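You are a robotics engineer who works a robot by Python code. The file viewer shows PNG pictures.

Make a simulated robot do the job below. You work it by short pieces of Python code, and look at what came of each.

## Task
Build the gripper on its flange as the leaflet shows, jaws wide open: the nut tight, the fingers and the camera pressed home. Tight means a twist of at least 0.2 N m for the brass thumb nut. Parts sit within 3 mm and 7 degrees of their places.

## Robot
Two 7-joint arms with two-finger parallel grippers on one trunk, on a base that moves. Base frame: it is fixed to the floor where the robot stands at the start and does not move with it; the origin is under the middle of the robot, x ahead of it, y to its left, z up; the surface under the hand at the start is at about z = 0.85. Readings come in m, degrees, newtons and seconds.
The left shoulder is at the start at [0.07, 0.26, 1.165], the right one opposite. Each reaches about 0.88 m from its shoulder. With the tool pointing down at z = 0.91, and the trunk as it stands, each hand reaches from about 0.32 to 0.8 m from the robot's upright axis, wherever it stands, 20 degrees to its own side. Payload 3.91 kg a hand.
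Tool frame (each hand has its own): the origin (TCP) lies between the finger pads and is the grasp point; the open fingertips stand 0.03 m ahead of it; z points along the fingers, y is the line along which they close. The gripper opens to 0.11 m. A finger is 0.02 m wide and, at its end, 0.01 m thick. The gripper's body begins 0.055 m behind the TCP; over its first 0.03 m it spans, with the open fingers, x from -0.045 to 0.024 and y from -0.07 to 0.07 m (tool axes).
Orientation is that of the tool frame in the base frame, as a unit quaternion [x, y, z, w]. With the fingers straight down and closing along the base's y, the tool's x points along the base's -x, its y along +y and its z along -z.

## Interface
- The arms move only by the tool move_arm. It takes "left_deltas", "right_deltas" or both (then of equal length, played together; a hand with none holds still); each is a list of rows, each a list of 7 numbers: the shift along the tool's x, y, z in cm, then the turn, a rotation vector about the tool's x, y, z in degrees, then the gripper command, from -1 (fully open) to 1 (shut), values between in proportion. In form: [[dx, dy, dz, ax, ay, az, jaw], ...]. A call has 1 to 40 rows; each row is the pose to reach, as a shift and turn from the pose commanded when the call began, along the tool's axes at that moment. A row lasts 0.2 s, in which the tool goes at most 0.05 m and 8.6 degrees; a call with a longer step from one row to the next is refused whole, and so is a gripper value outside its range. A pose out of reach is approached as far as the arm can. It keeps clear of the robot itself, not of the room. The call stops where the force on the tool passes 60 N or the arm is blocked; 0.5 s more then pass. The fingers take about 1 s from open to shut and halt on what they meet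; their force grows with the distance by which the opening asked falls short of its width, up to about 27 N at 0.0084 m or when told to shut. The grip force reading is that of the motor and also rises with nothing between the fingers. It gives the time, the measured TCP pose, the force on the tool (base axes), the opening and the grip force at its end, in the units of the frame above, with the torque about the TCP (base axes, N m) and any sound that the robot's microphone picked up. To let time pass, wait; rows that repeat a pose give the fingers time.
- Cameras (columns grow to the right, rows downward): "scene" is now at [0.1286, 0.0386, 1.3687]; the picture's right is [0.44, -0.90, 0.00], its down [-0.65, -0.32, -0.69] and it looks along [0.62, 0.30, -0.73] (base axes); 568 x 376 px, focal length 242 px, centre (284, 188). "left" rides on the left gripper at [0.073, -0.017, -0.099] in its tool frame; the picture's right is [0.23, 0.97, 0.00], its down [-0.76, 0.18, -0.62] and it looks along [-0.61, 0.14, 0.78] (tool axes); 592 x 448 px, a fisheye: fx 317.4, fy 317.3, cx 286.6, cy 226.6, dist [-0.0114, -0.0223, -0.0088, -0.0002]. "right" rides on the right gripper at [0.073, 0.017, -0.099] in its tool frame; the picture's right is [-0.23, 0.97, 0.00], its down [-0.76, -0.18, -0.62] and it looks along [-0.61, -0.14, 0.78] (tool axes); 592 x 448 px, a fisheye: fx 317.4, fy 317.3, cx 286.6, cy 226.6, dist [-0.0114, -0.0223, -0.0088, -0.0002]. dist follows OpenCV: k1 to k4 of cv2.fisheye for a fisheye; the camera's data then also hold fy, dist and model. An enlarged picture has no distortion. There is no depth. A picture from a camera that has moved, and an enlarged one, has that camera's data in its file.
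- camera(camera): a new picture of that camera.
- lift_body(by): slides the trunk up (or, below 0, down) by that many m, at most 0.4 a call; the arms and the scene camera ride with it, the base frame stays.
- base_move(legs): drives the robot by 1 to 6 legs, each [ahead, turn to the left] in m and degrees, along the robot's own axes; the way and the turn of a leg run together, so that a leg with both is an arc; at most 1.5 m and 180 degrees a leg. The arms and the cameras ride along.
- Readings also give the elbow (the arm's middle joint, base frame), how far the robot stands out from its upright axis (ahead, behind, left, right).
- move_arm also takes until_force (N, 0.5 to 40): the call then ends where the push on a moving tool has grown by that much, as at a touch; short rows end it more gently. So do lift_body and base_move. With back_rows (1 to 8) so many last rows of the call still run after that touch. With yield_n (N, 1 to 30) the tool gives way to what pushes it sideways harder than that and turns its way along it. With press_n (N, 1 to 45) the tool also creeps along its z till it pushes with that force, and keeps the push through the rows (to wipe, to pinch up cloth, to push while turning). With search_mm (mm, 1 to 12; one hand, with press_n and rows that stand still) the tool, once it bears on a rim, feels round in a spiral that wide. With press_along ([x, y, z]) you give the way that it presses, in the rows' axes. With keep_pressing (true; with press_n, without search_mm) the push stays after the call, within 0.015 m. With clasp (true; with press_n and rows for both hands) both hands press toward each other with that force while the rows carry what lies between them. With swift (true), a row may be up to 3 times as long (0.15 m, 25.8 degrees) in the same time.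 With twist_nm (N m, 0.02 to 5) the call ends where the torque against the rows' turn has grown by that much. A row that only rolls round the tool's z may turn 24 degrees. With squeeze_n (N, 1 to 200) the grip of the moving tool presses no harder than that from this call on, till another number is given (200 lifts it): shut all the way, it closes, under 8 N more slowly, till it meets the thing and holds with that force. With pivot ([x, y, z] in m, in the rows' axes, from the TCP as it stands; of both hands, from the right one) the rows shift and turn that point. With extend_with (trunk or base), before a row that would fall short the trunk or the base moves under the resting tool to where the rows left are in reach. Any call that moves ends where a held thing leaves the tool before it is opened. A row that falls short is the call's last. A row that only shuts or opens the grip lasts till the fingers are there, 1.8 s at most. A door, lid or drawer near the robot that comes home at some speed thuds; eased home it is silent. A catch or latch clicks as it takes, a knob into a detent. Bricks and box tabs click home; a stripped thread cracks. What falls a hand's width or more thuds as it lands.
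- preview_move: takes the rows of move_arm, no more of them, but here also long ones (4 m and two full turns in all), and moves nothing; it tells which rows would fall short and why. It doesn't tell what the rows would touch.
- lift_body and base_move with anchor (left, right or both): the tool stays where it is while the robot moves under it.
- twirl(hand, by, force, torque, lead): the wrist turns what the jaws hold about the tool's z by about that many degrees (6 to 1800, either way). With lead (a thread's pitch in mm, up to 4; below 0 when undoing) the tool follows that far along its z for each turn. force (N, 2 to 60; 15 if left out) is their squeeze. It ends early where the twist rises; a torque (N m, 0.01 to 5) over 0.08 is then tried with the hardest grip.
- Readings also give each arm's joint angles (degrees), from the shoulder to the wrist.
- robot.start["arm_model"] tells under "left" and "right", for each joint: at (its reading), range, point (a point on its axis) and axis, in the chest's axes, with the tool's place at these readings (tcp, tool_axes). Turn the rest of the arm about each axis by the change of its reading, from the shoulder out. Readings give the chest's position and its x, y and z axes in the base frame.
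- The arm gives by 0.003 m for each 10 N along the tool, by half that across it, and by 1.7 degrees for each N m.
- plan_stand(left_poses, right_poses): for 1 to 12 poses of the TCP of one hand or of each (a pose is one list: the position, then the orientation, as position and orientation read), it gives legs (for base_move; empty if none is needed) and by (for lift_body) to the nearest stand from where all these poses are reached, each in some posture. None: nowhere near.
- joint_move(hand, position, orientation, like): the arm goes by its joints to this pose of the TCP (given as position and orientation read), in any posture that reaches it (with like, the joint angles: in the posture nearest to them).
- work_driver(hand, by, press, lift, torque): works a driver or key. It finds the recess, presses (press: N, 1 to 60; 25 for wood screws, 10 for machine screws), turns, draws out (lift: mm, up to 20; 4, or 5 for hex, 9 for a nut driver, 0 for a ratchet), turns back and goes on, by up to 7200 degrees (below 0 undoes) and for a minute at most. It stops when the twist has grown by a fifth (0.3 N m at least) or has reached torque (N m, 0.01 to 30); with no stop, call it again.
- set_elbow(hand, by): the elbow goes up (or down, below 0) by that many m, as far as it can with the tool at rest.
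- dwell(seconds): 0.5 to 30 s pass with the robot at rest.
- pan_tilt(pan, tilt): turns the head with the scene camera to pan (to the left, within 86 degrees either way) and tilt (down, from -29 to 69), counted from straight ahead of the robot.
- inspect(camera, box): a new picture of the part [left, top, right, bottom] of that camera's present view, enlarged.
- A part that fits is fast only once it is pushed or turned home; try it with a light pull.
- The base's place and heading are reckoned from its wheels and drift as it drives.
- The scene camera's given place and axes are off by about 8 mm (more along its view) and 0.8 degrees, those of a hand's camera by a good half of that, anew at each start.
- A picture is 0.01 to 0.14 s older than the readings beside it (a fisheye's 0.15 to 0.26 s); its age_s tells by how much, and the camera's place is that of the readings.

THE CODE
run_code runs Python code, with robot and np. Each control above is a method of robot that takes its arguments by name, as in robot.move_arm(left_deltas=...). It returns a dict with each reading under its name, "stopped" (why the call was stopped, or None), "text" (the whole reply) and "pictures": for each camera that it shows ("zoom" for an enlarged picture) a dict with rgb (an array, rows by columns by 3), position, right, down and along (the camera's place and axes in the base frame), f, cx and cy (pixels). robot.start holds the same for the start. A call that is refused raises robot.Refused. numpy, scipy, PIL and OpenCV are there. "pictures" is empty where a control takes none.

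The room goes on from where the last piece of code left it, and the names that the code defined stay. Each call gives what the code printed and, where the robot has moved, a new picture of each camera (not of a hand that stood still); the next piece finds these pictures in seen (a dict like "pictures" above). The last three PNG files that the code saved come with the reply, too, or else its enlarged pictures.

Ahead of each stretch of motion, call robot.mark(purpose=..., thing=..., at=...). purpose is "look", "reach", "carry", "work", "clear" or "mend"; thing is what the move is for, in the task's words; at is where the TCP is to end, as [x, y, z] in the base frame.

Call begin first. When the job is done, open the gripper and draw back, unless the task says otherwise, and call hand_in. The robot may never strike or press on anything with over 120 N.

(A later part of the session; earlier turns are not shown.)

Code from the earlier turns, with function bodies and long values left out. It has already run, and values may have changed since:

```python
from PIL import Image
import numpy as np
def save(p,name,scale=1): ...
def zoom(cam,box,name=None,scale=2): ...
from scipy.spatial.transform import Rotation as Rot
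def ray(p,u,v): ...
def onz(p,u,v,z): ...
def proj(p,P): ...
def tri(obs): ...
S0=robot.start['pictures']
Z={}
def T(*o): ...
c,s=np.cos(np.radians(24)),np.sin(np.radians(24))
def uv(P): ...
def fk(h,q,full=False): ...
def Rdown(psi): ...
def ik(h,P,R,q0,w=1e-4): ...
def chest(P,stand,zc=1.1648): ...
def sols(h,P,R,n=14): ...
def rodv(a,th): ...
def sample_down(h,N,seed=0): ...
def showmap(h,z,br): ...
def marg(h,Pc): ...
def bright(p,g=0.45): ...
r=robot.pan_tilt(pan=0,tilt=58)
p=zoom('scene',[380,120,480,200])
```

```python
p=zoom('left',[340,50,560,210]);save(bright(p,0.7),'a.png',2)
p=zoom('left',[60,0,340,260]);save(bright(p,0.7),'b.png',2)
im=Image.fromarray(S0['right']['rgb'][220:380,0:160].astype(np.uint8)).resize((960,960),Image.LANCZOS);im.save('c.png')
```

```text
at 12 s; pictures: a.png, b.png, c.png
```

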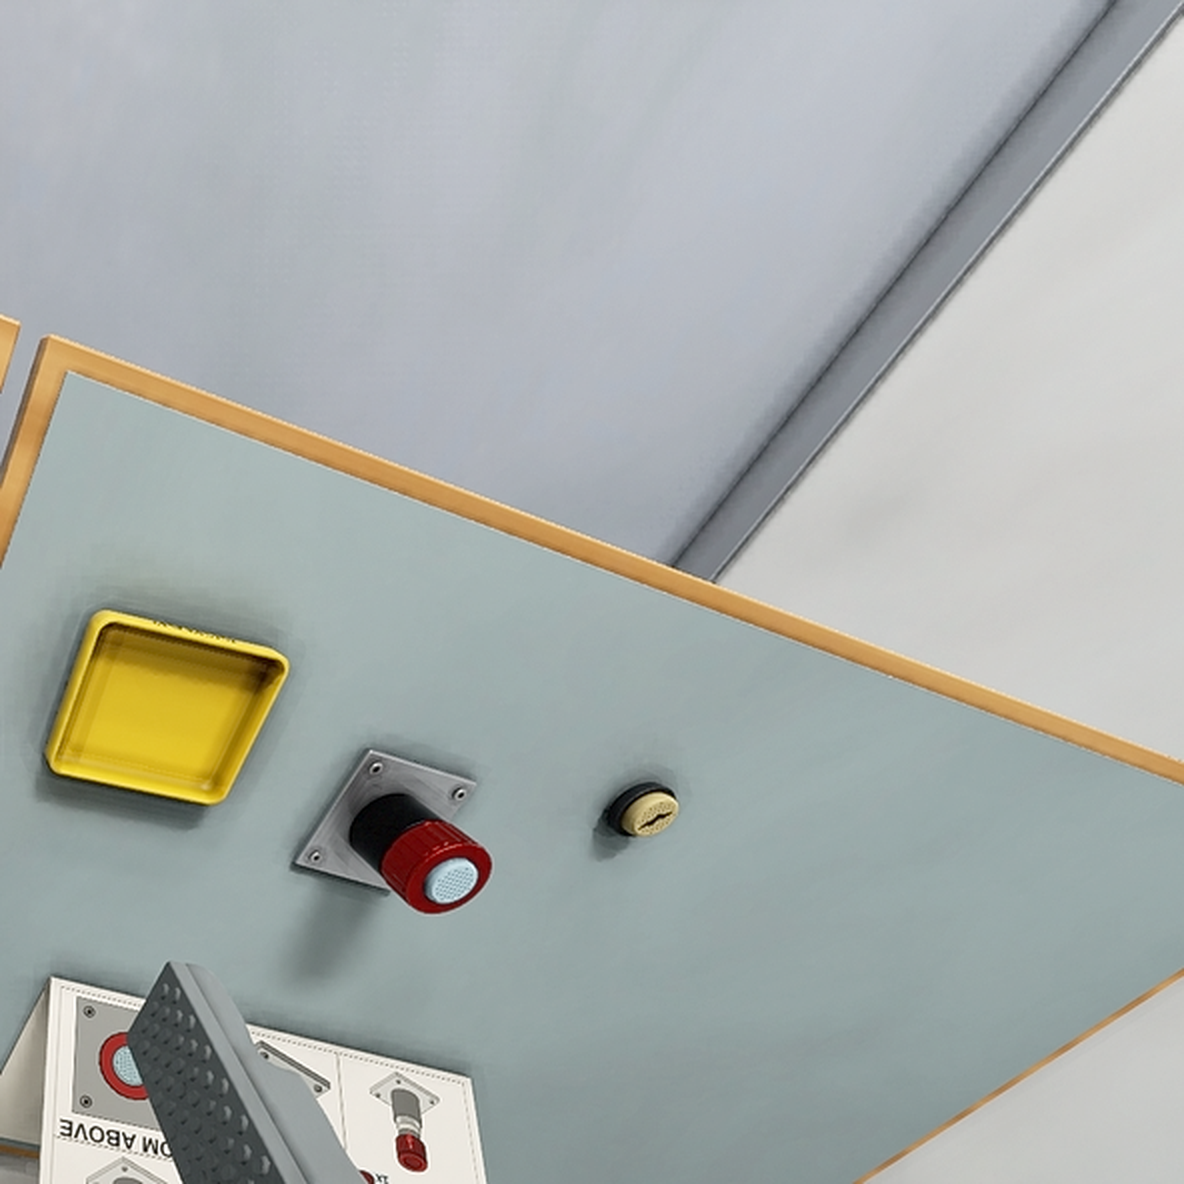

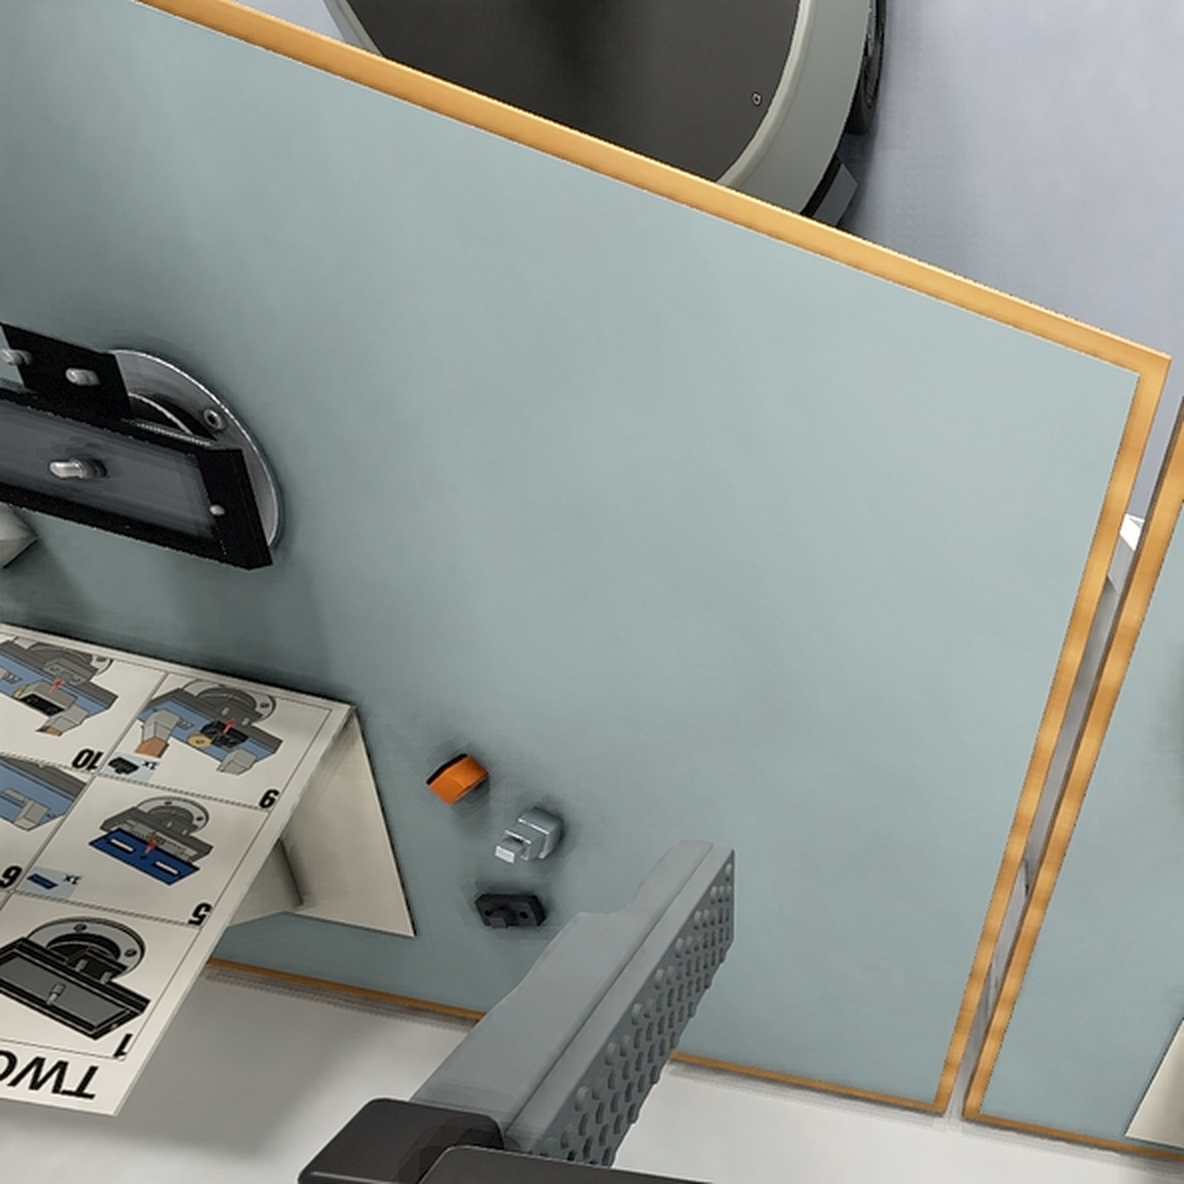

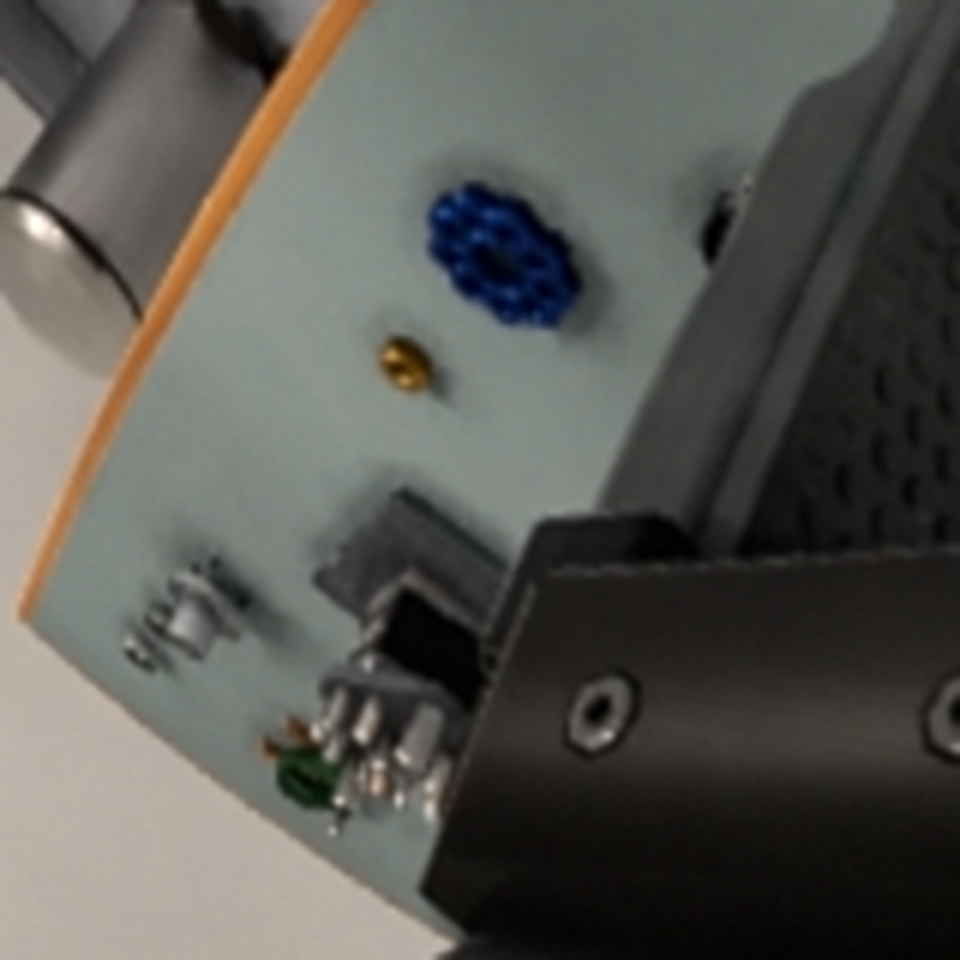

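```python
from scipy.ndimage import gaussian_filter1d
ST={}
def upd(r):
    for k,v in r.items():
        if k not in('pictures',): ST[k]=v
    return r
upd(r)
def pose(h):
    return np.array(ST[h+'_position'],float),Rot.from_quat(ST[h+'_orientation']).as_matrix()
PSI={'left':24.7,'right':24.7}   # unwrapped yaw
def psitilt(h):
    P,R=pose(h);z=R[:,2]
    ax=np.cross([0,0,-1.],z);n=np.linalg.norm(ax)
    tv=ax/n*np.arcsin(n) if n>1e-9 else np.zeros(3)
    R0=Rot.from_rotvec(-tv).as_matrix()@R
    a=np.degrees(np.arctan2(-R0[1,0],-R0[0,0]));a+=360*round((PSI[h]-a)/360)
    return a,np.degrees(tv)
def Rof(psi,tv=(0,0,0)): return Rot.from_rotvec(np.radians(tv)).as_matrix()@Rdown(psi)
def jawof(w): return float(np.clip(1-2*w/0.11,-1,1))
JAW={'left':-1.0,'right':-1.0}
def mkrows(h,wps,v=0.04,w=8.0,blend=0.02,hold=0,nmin=2):
    # wps: list of dict(p=,psi=,tilt=,jaw=); missing keys keep their value
    P,R=pose(h);a,tv=psitilt(h)
    cur=np.r_[P,a,tv,JAW[h]];K=[cur.copy()]
    for d in wps:
        cur=cur.copy()
        if 'p' in d: cur[:3]=d['p']
        if 'psi' in d: cur[3]=d['psi']
        cur[4:7]=d.get('tilt',(0,0,0))
        if 'jaw' in d: cur[7]=d['jaw']
        K.append(cur)
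    K=np.array(K);D=np.diff(K,axis=0)
    vs=np.array([d.get('v',v) for d in wps])
    T=np.maximum.reduce([np.linalg.norm(D[:,:3],axis=1)/vs,np.linalg.norm(D[:,3:7],axis=1)/w,np.full(len(D),0.3)])
    t=np.r_[0,np.cumsum(T)];dt=0.05;sg=0.45 if blend else 0.0;pad=2.2*sg
    tt=np.arange(-pad-1,t[-1]+pad+1,dt)
    X=np.stack([np.interp(tt,t,K[:,i]) for i in range(8)],1)
    if sg: X=gaussian_filter1d(X,sg/dt,axis=0,mode='nearest')
    n=max(nmin,int(np.ceil(t[-1]+pad)))
    ts=np.linspace(-pad/2,t[-1]+pad/2,n+1)[1:]
    Y=np.stack([np.interp(ts,tt,X[:,i]) for i in range(8)],1);Y[-1]=K[-1]
    rows=[]
    for y in Y:
        Ry=Rof(y[3],y[4:7])
        rows.append([*(R.T@(y[:3]-P)*100),*np.degrees(Rot.from_matrix(R.T@Ry).as_rotvec()),float(np.clip(y[7],-1,1))])
    rows+= [rows[-1]]*hold
    return [[round(float(x),4) for x in r] for r in rows],K[-1],Y
def brief(h,r=None):
    a,tv=psitilt(h)
    print(h,'p',np.round(ST[h+'_position'],4),'psi %.2f'%a,'tilt',np.round(tv[:2],2),'F',ST[h+'_contact_force'],'T',ST[h+'_ft_torque'],'w',ST[h+'_gripper_width'],'gf',ST[h+'_finger_force'],'q',np.round(ST[h+'_joint angles']).astype(int).tolist(),'t',ST['clock'])
    if r is not None:
        known=('clock','left_','right_','trunk travel','robot x','stands out','chest ','head pan')
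        for l in r['text'].split('\n'):
            if not l.startswith(known): print('   >',l)
def go(h,wps,preview=False,v=0.04,w=8.0,blend=0.02,hold=0,nmin=2,**kw):
    rows,end,Y=mkrows(h,wps,v,w,blend,hold,nmin)
    if preview:
        print(len(rows),'rows;',robot.preview_move(**{h+'_deltas':rows})['text']);return Y
    r=upd(robot.move_arm(**{h+'_deltas':rows},**kw))
    PSI[h]=end[3];JAW[h]=end[7];brief(h,r);return r
def xy(u,v,z): return np.array([u*c-v*s,u*s+v*c,z])
# nominal mounts
MOUNT={}
for h in ('left','right'):
    sg=1 if h=='right' else -1
    Ps,Rs=[],[]
    for src,pp in ((robot.start,S0[h]),(ST,seen[h])):
        P=np.array(src[h+'_position']);R=Rot.from_quat(src[h+'_orientation']).as_matrix()
        Ps.append(R.T@(pp['position']-P));Rs.append(R.T@np.array([pp['right'],pp['down'],pp['along']]).T)
    print(h,Ps,Rs[0].T,Rs[1].T)
    MOUNT[h]=(np.mean(Ps,0),np.mean(Rs,0))
def camat(h,P,R):
    p=dict(S0[h]);M=R@MOUNT[h][1];p['position']=P+R@MOUNT[h][0];p['right'],p['down'],p['along']=M.T;return p
tg=np.array([xy(u_,v_,0.856) for u_,v_ in [(0.92,-0.13),(0.92,0.0),(0.92,0.17),(0.89,0.17),(0.75,-0.1),(0.85,-0.05)]])
for psi,tl,uu,zz in [(-156,25,0.78,1.13),(-156,35,0.78,1.10),(-180,20,0.78,1.13),(-200,15,0.78,1.13),(-156,0,0.77,1.22)]:
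    R=Rof(psi,np.array([c,s,0])*tl);p=camat('right',xy(uu,-0.27,zz),R)
    print(psi,tl,uv(p['position']),np.round(proj(p,tg)).astype(int).tolist())
Z['r0h']=zoom('right',[190,5,305,100],'a.png',2)
Z['l0h']=zoom('left',[0,25,90,115])
Z['s1h']=zoom('scene',[235,185,335,245])
```

```text
left [array([ 0.072 , -0.0171, -0.099 ]), array([ 0.0733, -0.0173, -0.0962])] [[ 0.23    0.9731 -0.0012]
 [-0.7614  0.1793 -0.623 ]
 [-0.606   0.1443  0.7822]] [[ 0.2287  0.9734  0.0008]
 [-0.7605  0.1793 -0.6242]
 [-0.6077  0.1421  0.7813]]
right [array([ 0.073 ,  0.0172, -0.0997]), array([ 0.0728,  0.0151, -0.099 ])] [[-0.2267  0.974  -0.0017]
 [-0.7614 -0.1782 -0.6233]
 [-0.6073 -0.14    0.782 ]] [[-0.228   0.9736  0.0008]
 [-0.7613 -0.1778 -0.6236]
 [-0.6071 -0.1428  0.7817]]
-156 25 [ 0.8529 -0.3266  1.2132] [[251, -26], [175, 4], [113, 39], [117, 53], [264, 97], [214, 36]]
-156 35 [ 0.8529 -0.3402  1.1721] [[281, -36], [205, -8], [145, 24], [150, 38], [293, 95], [244, 28]]
-180 20 [ 0.84   -0.3457  1.2082] [[193, 11], [143, 68], [104, 122], [115, 133], [262, 116], [192, 81]]
-200 15 [ 0.8212 -0.3559  1.2098] [[168, 64], [144, 131], [127, 192], [140, 199], [269, 138], [193, 129]]
-156 0 [ 0.8429 -0.2862  1.3194] [[167, 1], [97, 37], [34, 81], [39, 94], [182, 107], [134, 61]]
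at 12 s; pictures: a.png
```

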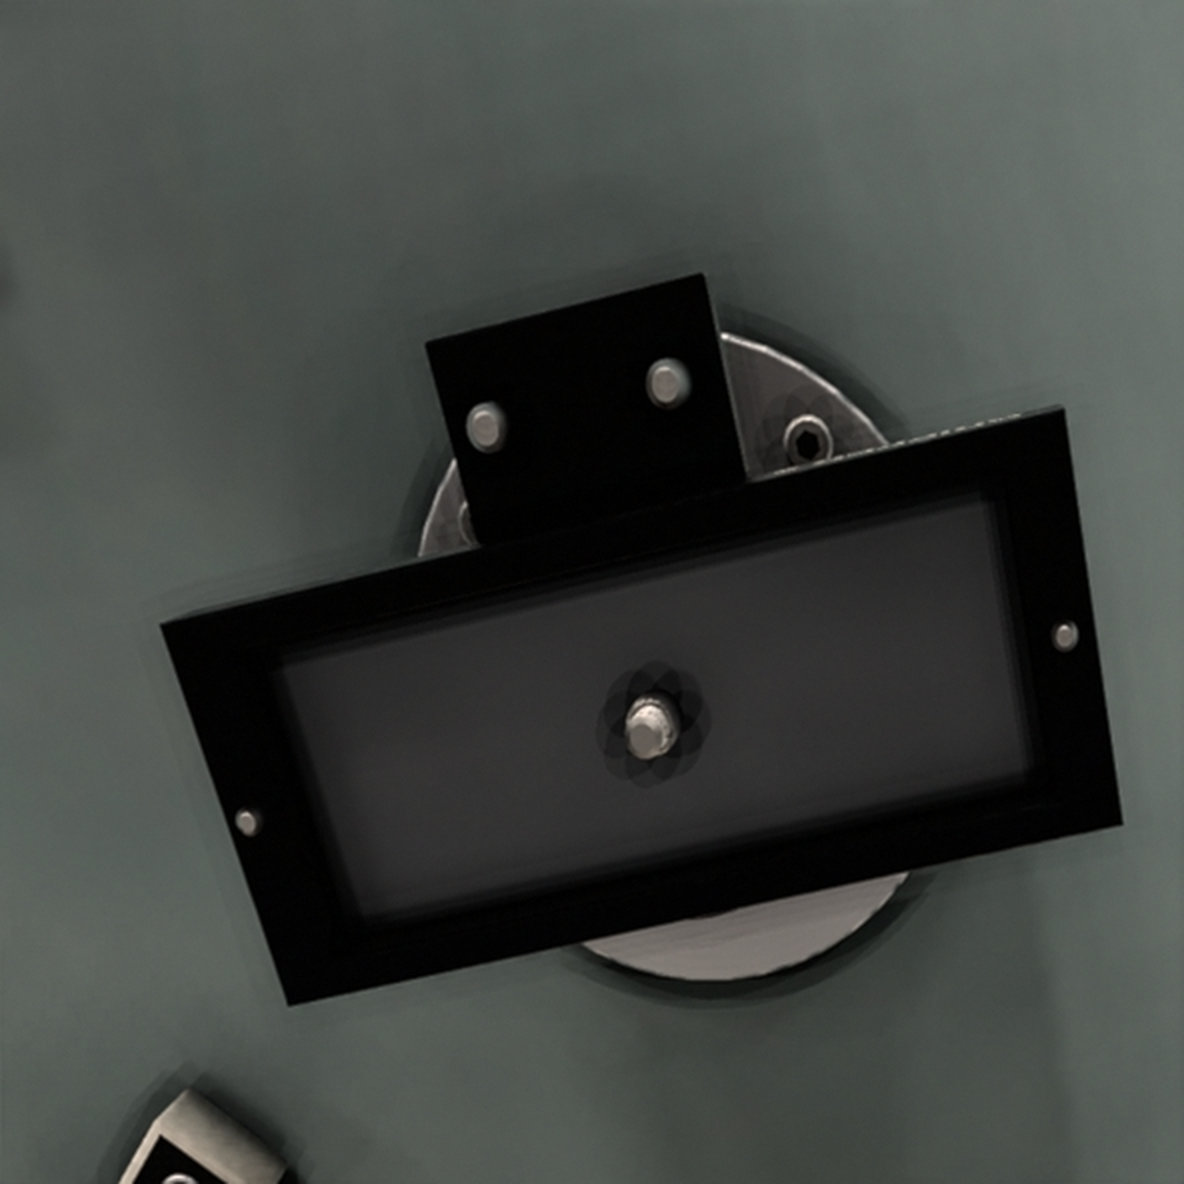

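```python
CMD={}
def sync(h):
    P,R=pose(h);a,tv=psitilt(h);CMD[h]=np.r_[P,a,tv]
for h in ('left','right'): sync(h)
def mkrows(h,wps,v=0.04,w=8.0,blend=0.02,hold=0,nmin=2):
    P=CMD[h][:3].copy();R=Rof(CMD[h][3],CMD[h][4:7])
    cur=np.r_[CMD[h],JAW[h]];K=[cur.copy()]
    for d in wps:
        cur=cur.copy()
        if 'p' in d: cur[:3]=d['p']
        if 'dp' in d: cur[:3]+=d['dp']
        if 'z' in d: cur[2]=d['z']
        if 'psi' in d: cur[3]=d['psi']
        if 'tilt' in d: cur[4:7]=d['tilt']
        if 'jaw' in d: cur[7]=d['jaw']
        K.append(cur)
    K=np.array(K);D=np.diff(K,axis=0)
    vs=np.array([d.get('v',v) for d in wps])
    T=np.maximum.reduce([np.linalg.norm(D[:,:3],axis=1)/vs,np.linalg.norm(D[:,3:7],axis=1)/w,np.full(len(D),0.3)])
    t=np.r_[0,np.cumsum(T)];dt=0.05;sg=0.45 if blend else 0.0;pad=2.2*sg
    tt=np.arange(-pad-1,t[-1]+pad+1,dt)
    X=np.stack([np.interp(tt,t,K[:,i]) for i in range(8)],1)
    if sg: X=gaussian_filter1d(X,sg/dt,axis=0,mode='nearest')
    n=max(nmin,int(np.ceil(t[-1]+pad)))
    ts=np.linspace(-pad/2,t[-1]+pad/2,n+1)[1:]
    Y=np.stack([np.interp(ts,tt,X[:,i]) for i in range(8)],1);Y[-1]=K[-1]
    rows=[]
    for y in Y:
        Ry=Rof(y[3],y[4:7])
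        rows.append([*(R.T@(y[:3]-P)*100),*np.degrees(Rot.from_matrix(R.T@Ry).as_rotvec()),float(np.clip(y[7],-1,1))])
    rows+= [rows[-1]]*hold
    return [[round(float(x),4) for x in r] for r in rows],K[-1],Y
def go(h,wps,preview=False,v=0.04,w=8.0,blend=0.02,hold=0,nmin=2,**kw):
    rows,end,Y=mkrows(h,wps,v,w,blend,hold,nmin)
    if preview:
        print(len(rows),'rows;',robot.preview_move(**{h+'_deltas':rows})['text']);return Y
    r=upd(robot.move_arm(**{h+'_deltas':rows},**kw))
    PSI[h]=end[3];JAW[h]=end[7]
    if r['stopped'] or 'press_n' in kw or 'yield_n' in kw:
        sync(h);print('[synced] stopped:',r['stopped'])
    else:
        CMD[h]=end[:7].copy();print('cmd',np.round(CMD[h],4),'read-cmd mm',np.round((pose(h)[0]-CMD[h][:3])*1000,1))
    brief(h,r);return r
wp=[dict(p=xy(0.68,-0.17,1.25),psi=-130,tilt=np.array([c,s,0])*8),dict(p=xy(0.77,-0.27,1.14),psi=-190,tilt=np.array([c,s,0])*18)]
Y=go('right',wp,preview=True)
```

```text
28 rows; right hand would fall short: row 24 (row 24: joint 3, 7 at its end (1 is at the shoulder); short by 0.016 m and 232.0 degrees; another posture of the arm reaches the last pose; with extend_with the robot looks for a place from which the rows are in reach)
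at 12 s; pictures: scene
```

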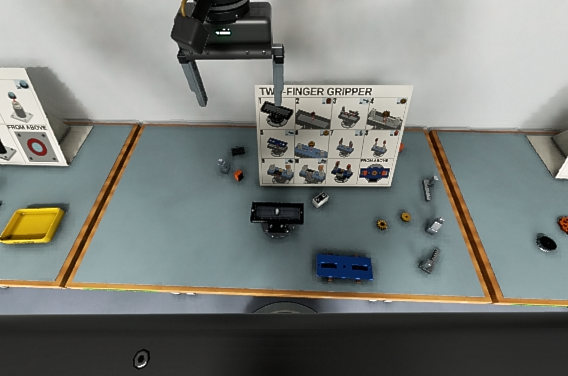

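```python
_mk=mkrows
def mkrows(h,wps,v=0.04,w=8.0,blend=0.02,hold=0,nmin=2):
    rows,end,Y=_mk(h,wps,v,w,blend,hold,nmin)
    prev=np.zeros(3);out=[]
    for r in rows:
        a=np.array(r[3:6]);n=np.linalg.norm(a)
        if n>1e-6:
            b=a*(1-360/n)
            if np.linalg.norm(b-prev)<np.linalg.norm(a-prev): a=b
        prev=a;out.append(r[:3]+[round(float(x),4) for x in a]+[r[6]])
    return out,end,Y
Y=go('right',wp,preview=True)
rows=np.array(mkrows('right',wp)[0]);print(np.linalg.norm(np.diff(rows[:,3:6],axis=0),axis=1).max())
```

```text
28 rows; every row is in reach
8.41081876989393
at 12 s; pictures: scene
```

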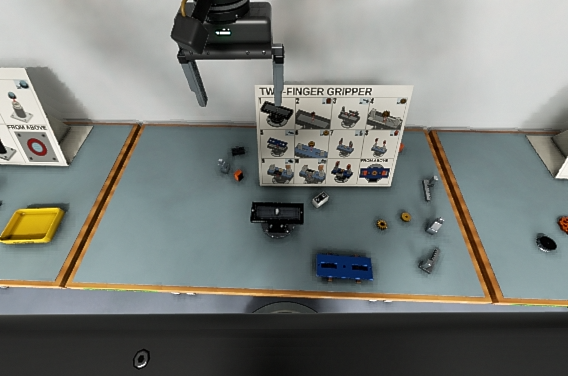

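```python
robot.mark(purpose='look',thing='bush, not seen on the open bench',at=xy(0.77,-0.27,1.14).round(3).tolist())
r=go('right',wp)
p=zoom('right',[70,0,330,220]);save(bright(p,0.7),'a.png',2)
```

```text
cmd [   0.8132    0.0665    1.14   -190.       16.4438    7.3213    0.    ] read-cmd mm [ 0.6 -1.7  1.9]
right p [0.8138 0.0648 1.1419] psi -189.99 tilt [16.69  7.32] F [-0.3, -0.1, -0.4] T [0.04, 0.01, 0.01] w 0.1102 gf 0.0 q [109, 36, -134, 45, -74, 51, -46] t 18.0
   > right joints allow a turn about the tool's z of: [220.0, -140.0]
at 18 s; pictures: scene, right, a.png
```

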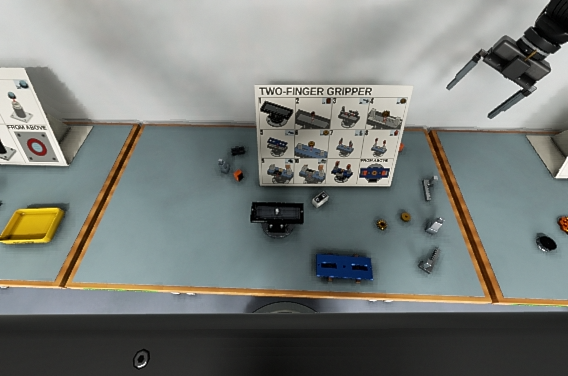

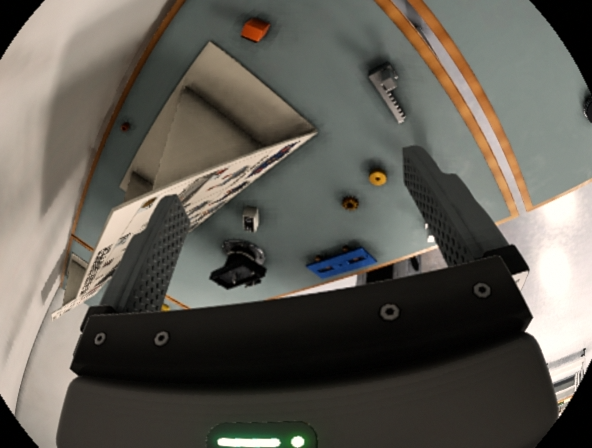

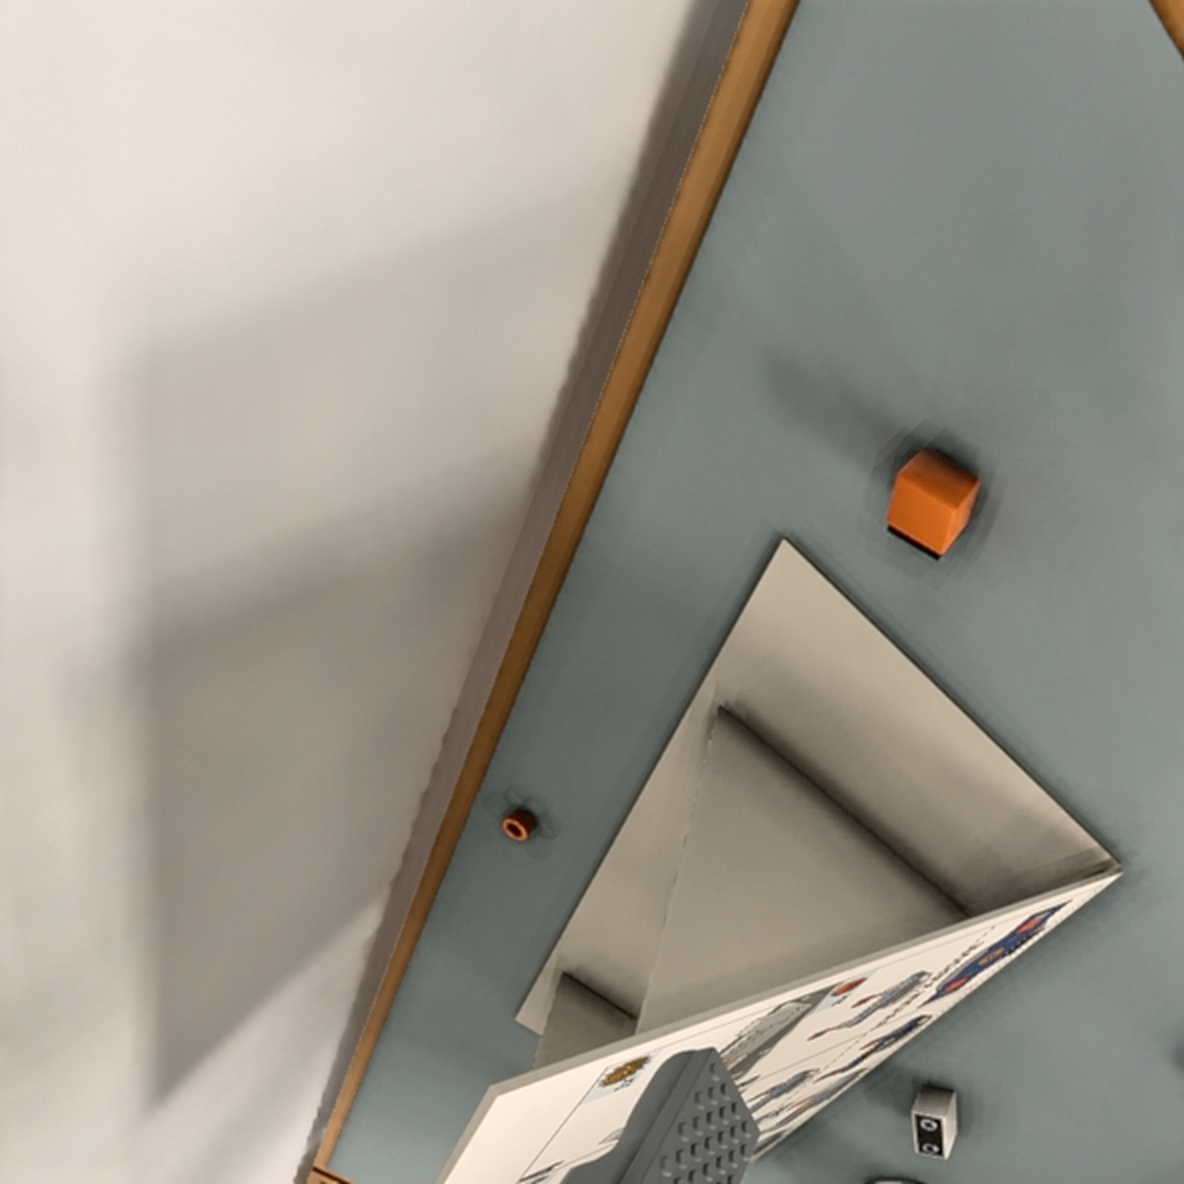

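```python
Z['r1b']=zoom('right',[90,85,170,165]);save(bright(Z['r1b'],0.7),'a.png',1.6)
Z['r1w']=zoom('right',[30,20,330,320]);save(bright(Z['r1w'],0.8),'b.png',2)
Z['s2hand']=zoom('scene',[430,0,568,130]);save(bright(Z['s2hand'],0.7),'c.png',2)
```

```text
at 18 s; pictures: a.png, b.png, c.png
```

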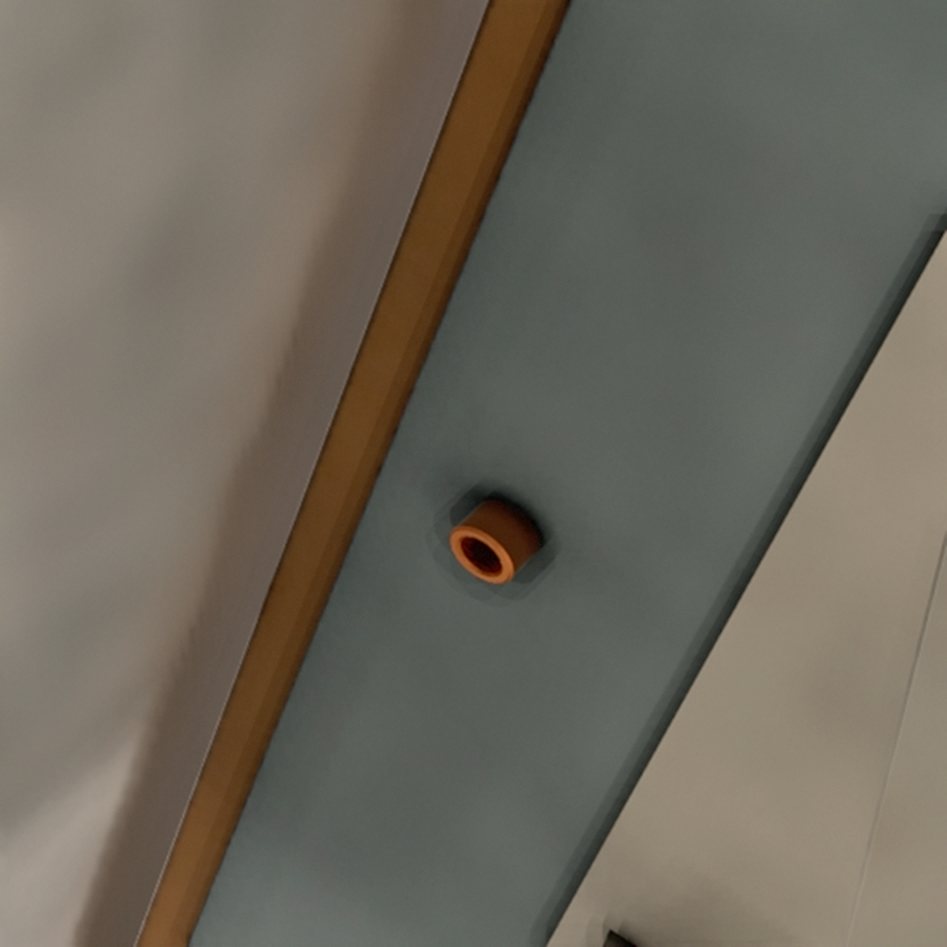

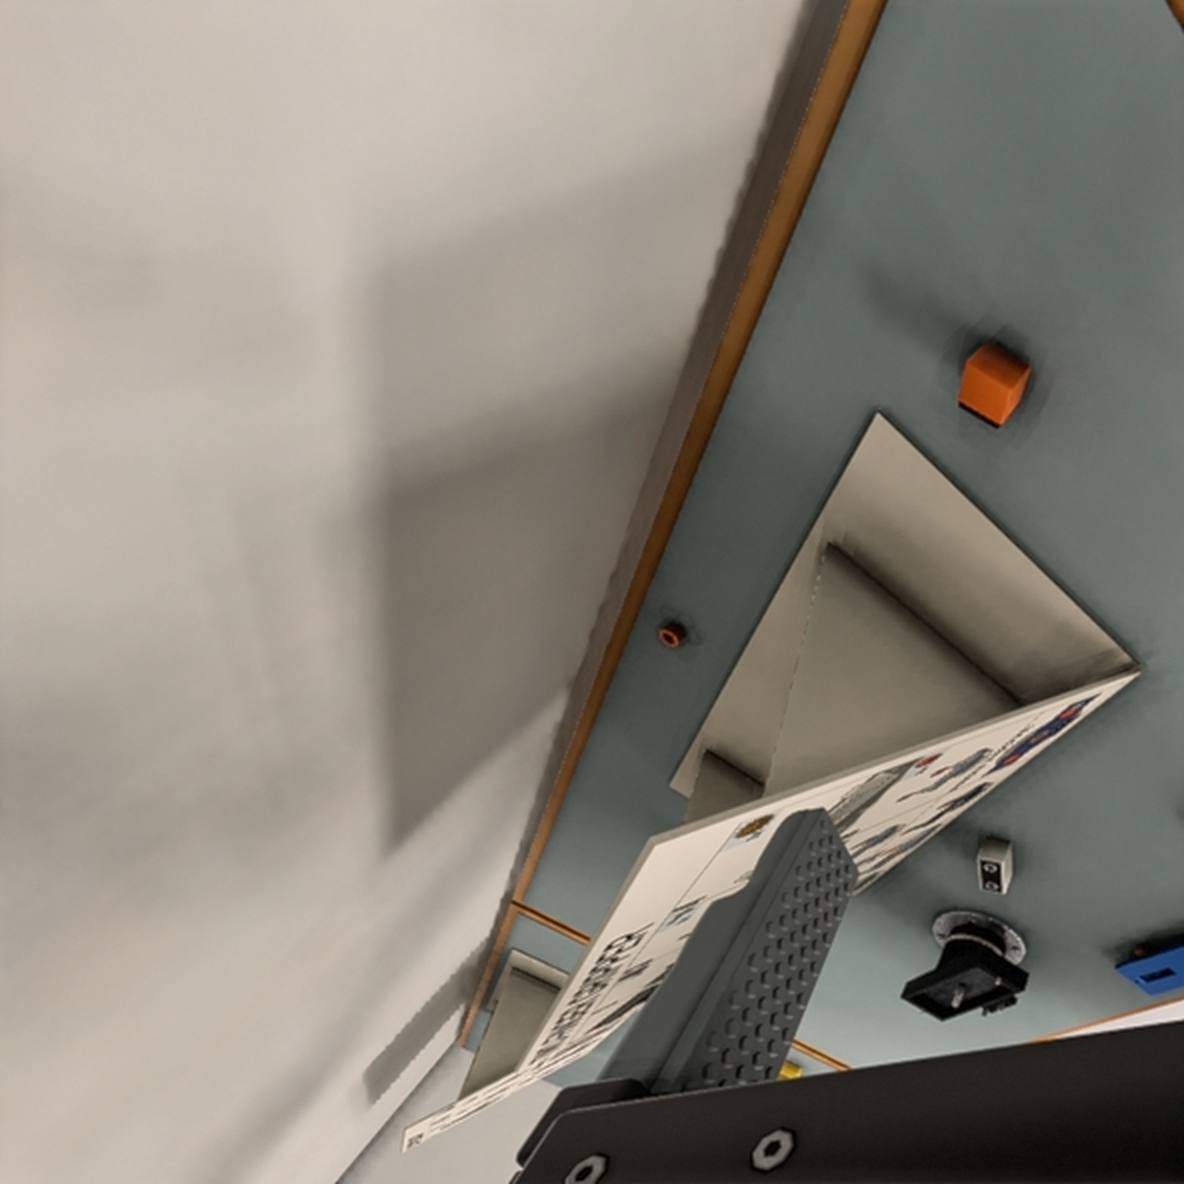

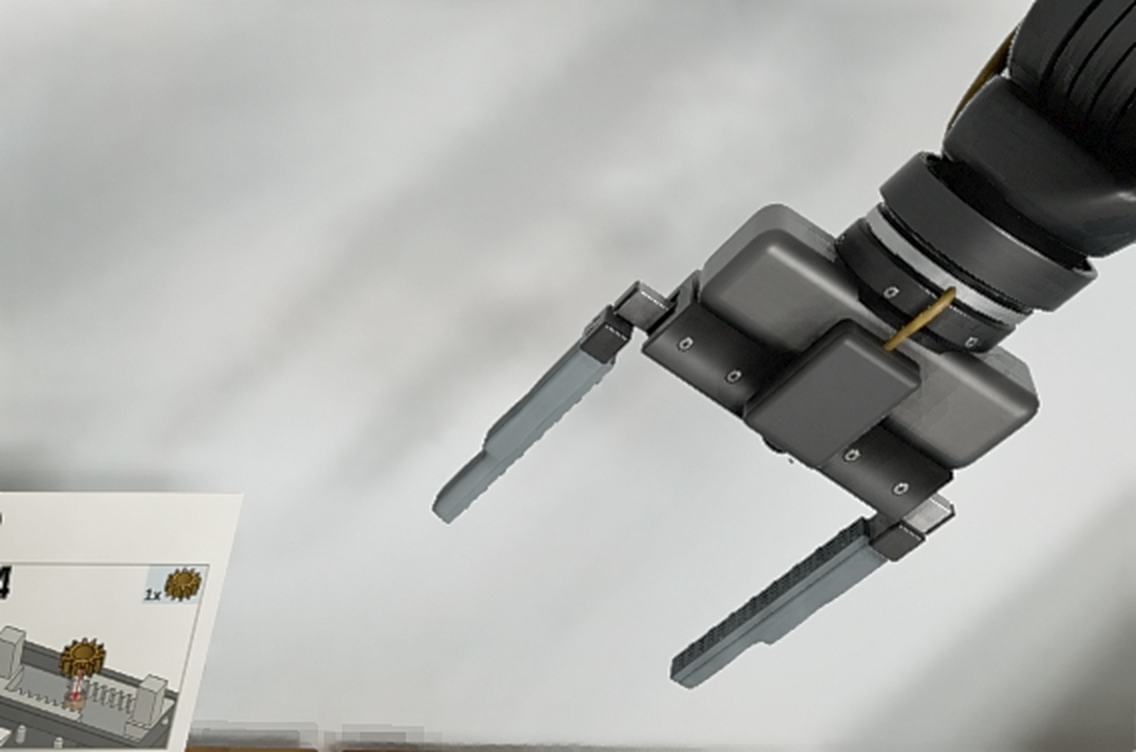

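```python
pw=Z['r1w'];pb=Z['r1b']
def U(p,u,v,z,sc=2): return uv(onz(p,u/sc,v/sc,z))
for n,px in dict(baseBR=(878,411),baseFR=(1140,668),baseBL=(671,783),rib1=(829,544),rib1f=(1020,703),rib2=(707,751),edge_in1=(886,0),edge_out1=(850,0),edge_in2=(530,900),edge_out2=(513,900),pad=(997,365)).items(): print(n,U(pw,*px,0.851))
print('bush top',U(pb,482,556,0.861,1.6),'bottom',U(pb,510,526,0.85,1.6))
print('dia',np.linalg.norm(U(pb,451,538,0.861,1.6)-U(pb,513,574,0.861,1.6)))
for n,px in dict(ein=(382,470),eout=(322,450),base=(745,570)).items(): print(n,U(pb,*px,0.85,1.6))
sh=Z['s2hand']
X,e=tri([(pw,653/2,841/2),(sh,242/2,493/2)]);print('board TR front',uv(X),e)
def onv(p,u,v,vv,sc=2):
    d=uv(ray(p,u/sc,v/sc));o=uv(p['position']);return o+d*(vv-o[1])/d[1]
v_=U(pw,878,411,0.851)[1]
print('board TR',onv(pw,653,841,v_),onv(pw,649,837,v_),onv(pw,900,759,v_),onv(pw,900,752,v_))
v1=U(pw,829,544,0.851)[1]
for px in [(815,600),(790,690),(763,795)]: print('rib',onv(pw,*px,v1))
v2=U(pw,671,783,0.851)[1];print('board TL',onv(pw,403,1152,v2),onv(pw,403,1130,v2))
sc2=seen['scene']
p=zoom('scene',[100,60,300,160]);Z['s2wall']=p;save(bright(p,1.3),'a.png',2)
p=zoom('left',[0,150,260,300]);Z['l0wall']=p;save(bright(p,1.3),'b.png',1.6)
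```

```text
baseBR [ 0.8728 -0.1413  0.851 ]
baseFR [ 0.6801 -0.1397  0.851 ]
baseBL [0.8725 0.2778 0.851 ]
rib1 [ 0.8614 -0.0558  0.851 ]
rib1f [ 0.7136 -0.057   0.851 ]
rib2 [0.8608 0.2011 0.851 ]
edge_in1 [ 0.9319 -0.2582  0.851 ]
edge_out1 [ 0.942  -0.2493  0.851 ]
edge_in2 [0.9483 0.7238 0.851 ]
edge_out2 [0.9665 0.7527 0.851 ]
pad [ 0.8398 -0.201   0.851 ]
bush top [0.9158 0.0927 0.861 ] bottom [0.9162 0.093  0.85  ]
dia 0.012596051711789577
ein [0.9408 0.1021 0.85  ]
eout [0.9518 0.108  0.85  ]
base [0.8751 0.0607 0.85  ]
board TR front [ 0.8334 -0.1401  1.1149] [np.float64(0.0015505079095648586), np.float64(0.001550507909564957)]
board TR [ 0.8323 -0.1413  1.1142] [ 0.8338 -0.1413  1.1137] [ 0.7813 -0.1413  1.0307] [ 0.7826 -0.1413  1.0276]
rib [ 0.8482 -0.0558  0.8967]
rib [ 0.8306 -0.0558  0.9617]
rib [ 0.8126 -0.0558  1.0245]
board TL [0.8562 0.2778 1.1813] [0.8641 0.2778 1.1701]
at 18 s; pictures: a.png, b.png
```

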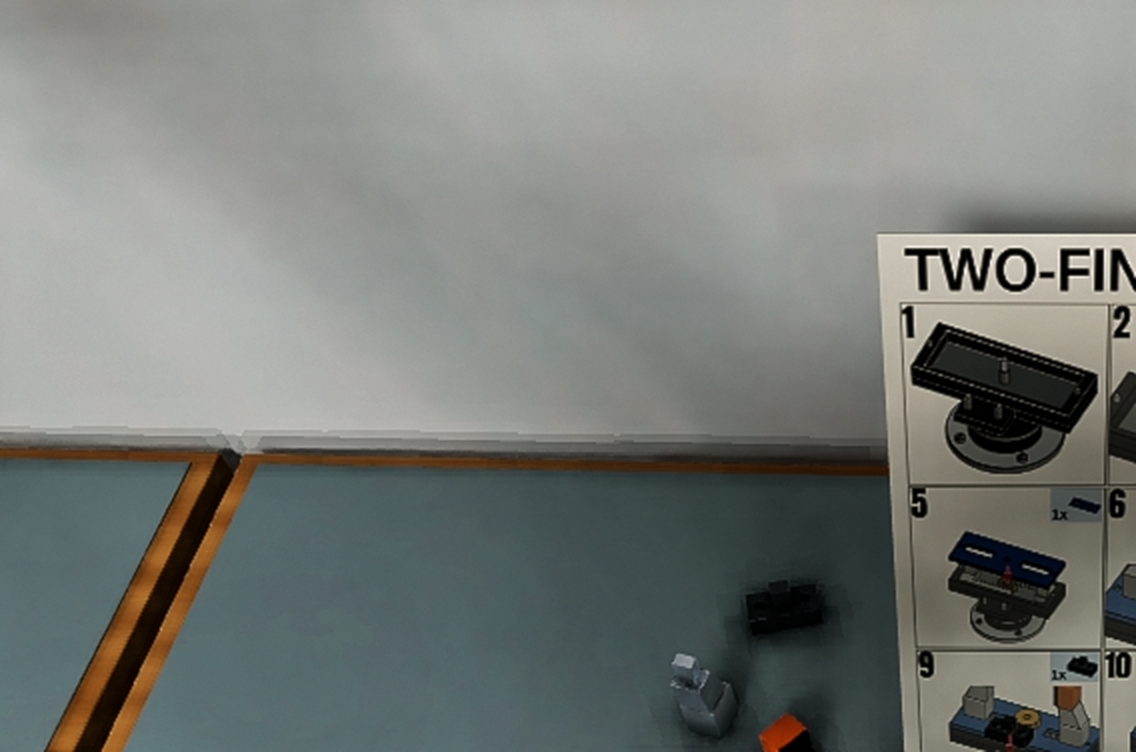

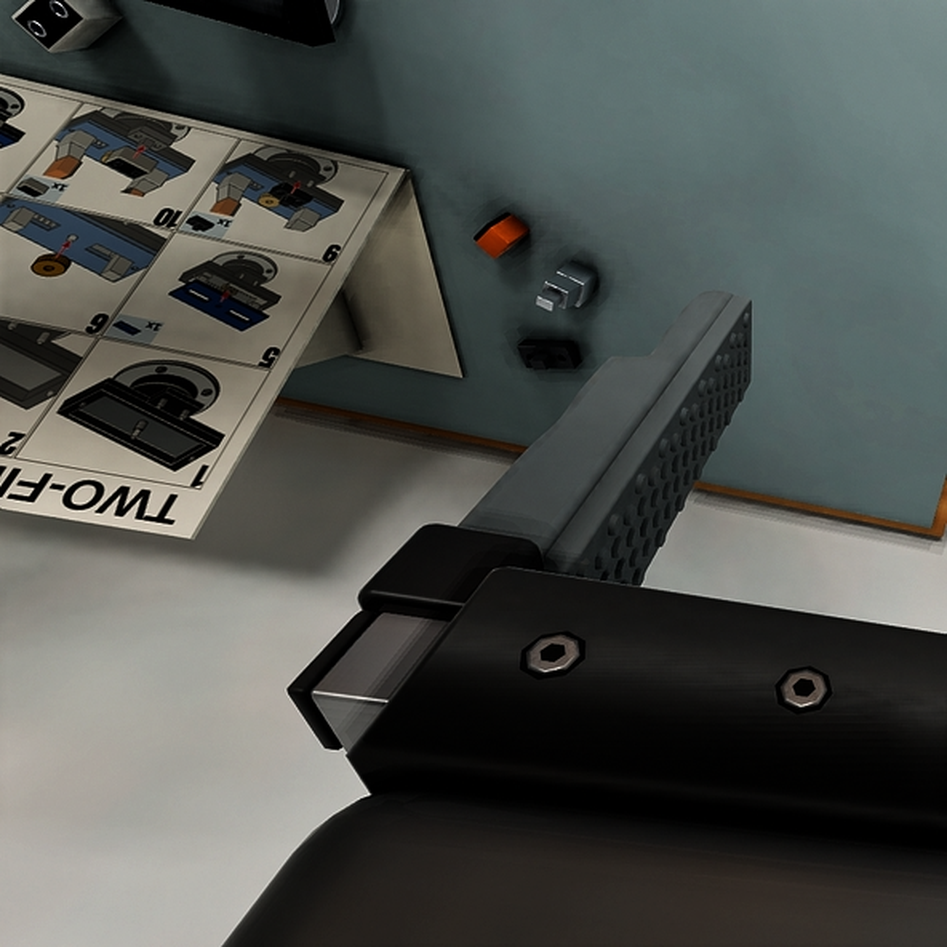

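```python
X,e=tri([(pw,388/2,858/2),(Z['s2wall'],945/2,205/2),(Z['l0wall'],328/1.6,574/1.6)]);print('wall shadow',uv(X),e)
for a,b in [((pw,388/2,858/2),(Z['s2wall'],945/2,205/2)),((pw,388/2,858/2),(Z['l0wall'],328/1.6,574/1.6))]:
    X,e=tri([a,b]);print(uv(X),e)
X,e=tri([(Z['s2wall'],877/2,233/2),(Z['l0wall'],192/1.6,539/1.6),(pw,520/2,1066/2)]);print('board TL',uv(X),e)
for px in [(300,457),(850,464)]: print('edge out scene',U(Z['s2wall'],*px,0.85))
for px in [(290,415),(520,455),(900,531)]: print('edge out left',U(Z['l0wall'],*px,0.85,1.6))
# hand dimensions: intersect rays with planes of constant tool x
Ph=CMD['right'][:3];Rh=Rof(CMD['right'][3],CMD['right'][4:7])
def intool(p,u,v,x0):
    d=Rh.T@ray(p,u/2,v/2);o=Rh.T@(p['position']-Ph);return (o+d*(x0-o[0])/d[0])*1000
for n,px,x0 in [('tipL',(448,522),-0.01),('tipR',(672,678),-0.01),('railL',(642,350),-0.02),('railR',(900,525),-0.02),('bodyL',(700,300),-0.025),('bodyLt',(770,225),-0.025),('bodyR',(965,465),-0.025),('bodyRt',(1037,400),-0.025),
   ('ringL',(880,190),0),('ringLt',(915,153),0),('ringR',(1098,278),0),('wristL',(945,140),0),('wristL2',(1010,70),0),('boxa',(745,412),-0.045),('boxb',(920,380),-0.045)]:
    print(n,intool(sh,*px,x0).round(1))
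```

```text
wall shadow [0.9739 0.2589 1.0261] [np.float64(0.00040276536645331265), np.float64(0.00664297931905557), np.float64(0.006302758563913676)]
[0.975  0.2577 1.0293] [np.float64(0.0033933571446548346), np.float64(0.003393357144655168)]
[0.9721 0.2601 1.0233] [np.float64(0.0028901068455576898), np.float64(0.002890106845557626)]
board TL [0.8357 0.2812 1.1109] [np.float64(0.003748270917483074), np.float64(0.004159017068796336), np.float64(0.0036115070121999927)]
edge out scene [0.9628 0.7062 0.85  ]
edge out scene [0.9602 0.3327 0.85  ]
edge out left [0.9629 0.1141 0.85  ]
edge out left [0.961  0.3219 0.85  ]
edge out left [0.9718 0.7097 0.85  ]
tipL [-10.  -58.4  27.4]
tipR [-10.   54.3  27.4]
railL [-20.  -56.2 -56.8]
railR [-20.   56.  -56.6]
bodyL [-25.  -55.7 -78.3]
bodyLt [ -25.   -57.8 -104.2]
bodyR [-25.   50.9 -80.9]
bodyRt [ -25.    47.6 -104.4]
ringL [   0.   -36.1 -122.4]
ringLt [   0.   -37.3 -134. ]
ringR [   0.    34.9 -132.8]
wristL [   0.   -33.7 -140.1]
wristL2 [   0.   -36.3 -160.3]
boxa [-45. -19. -64.]
boxb [-45.   11.6 -96. ]
at 18 s; pictures: none, as the robot has not moved
```

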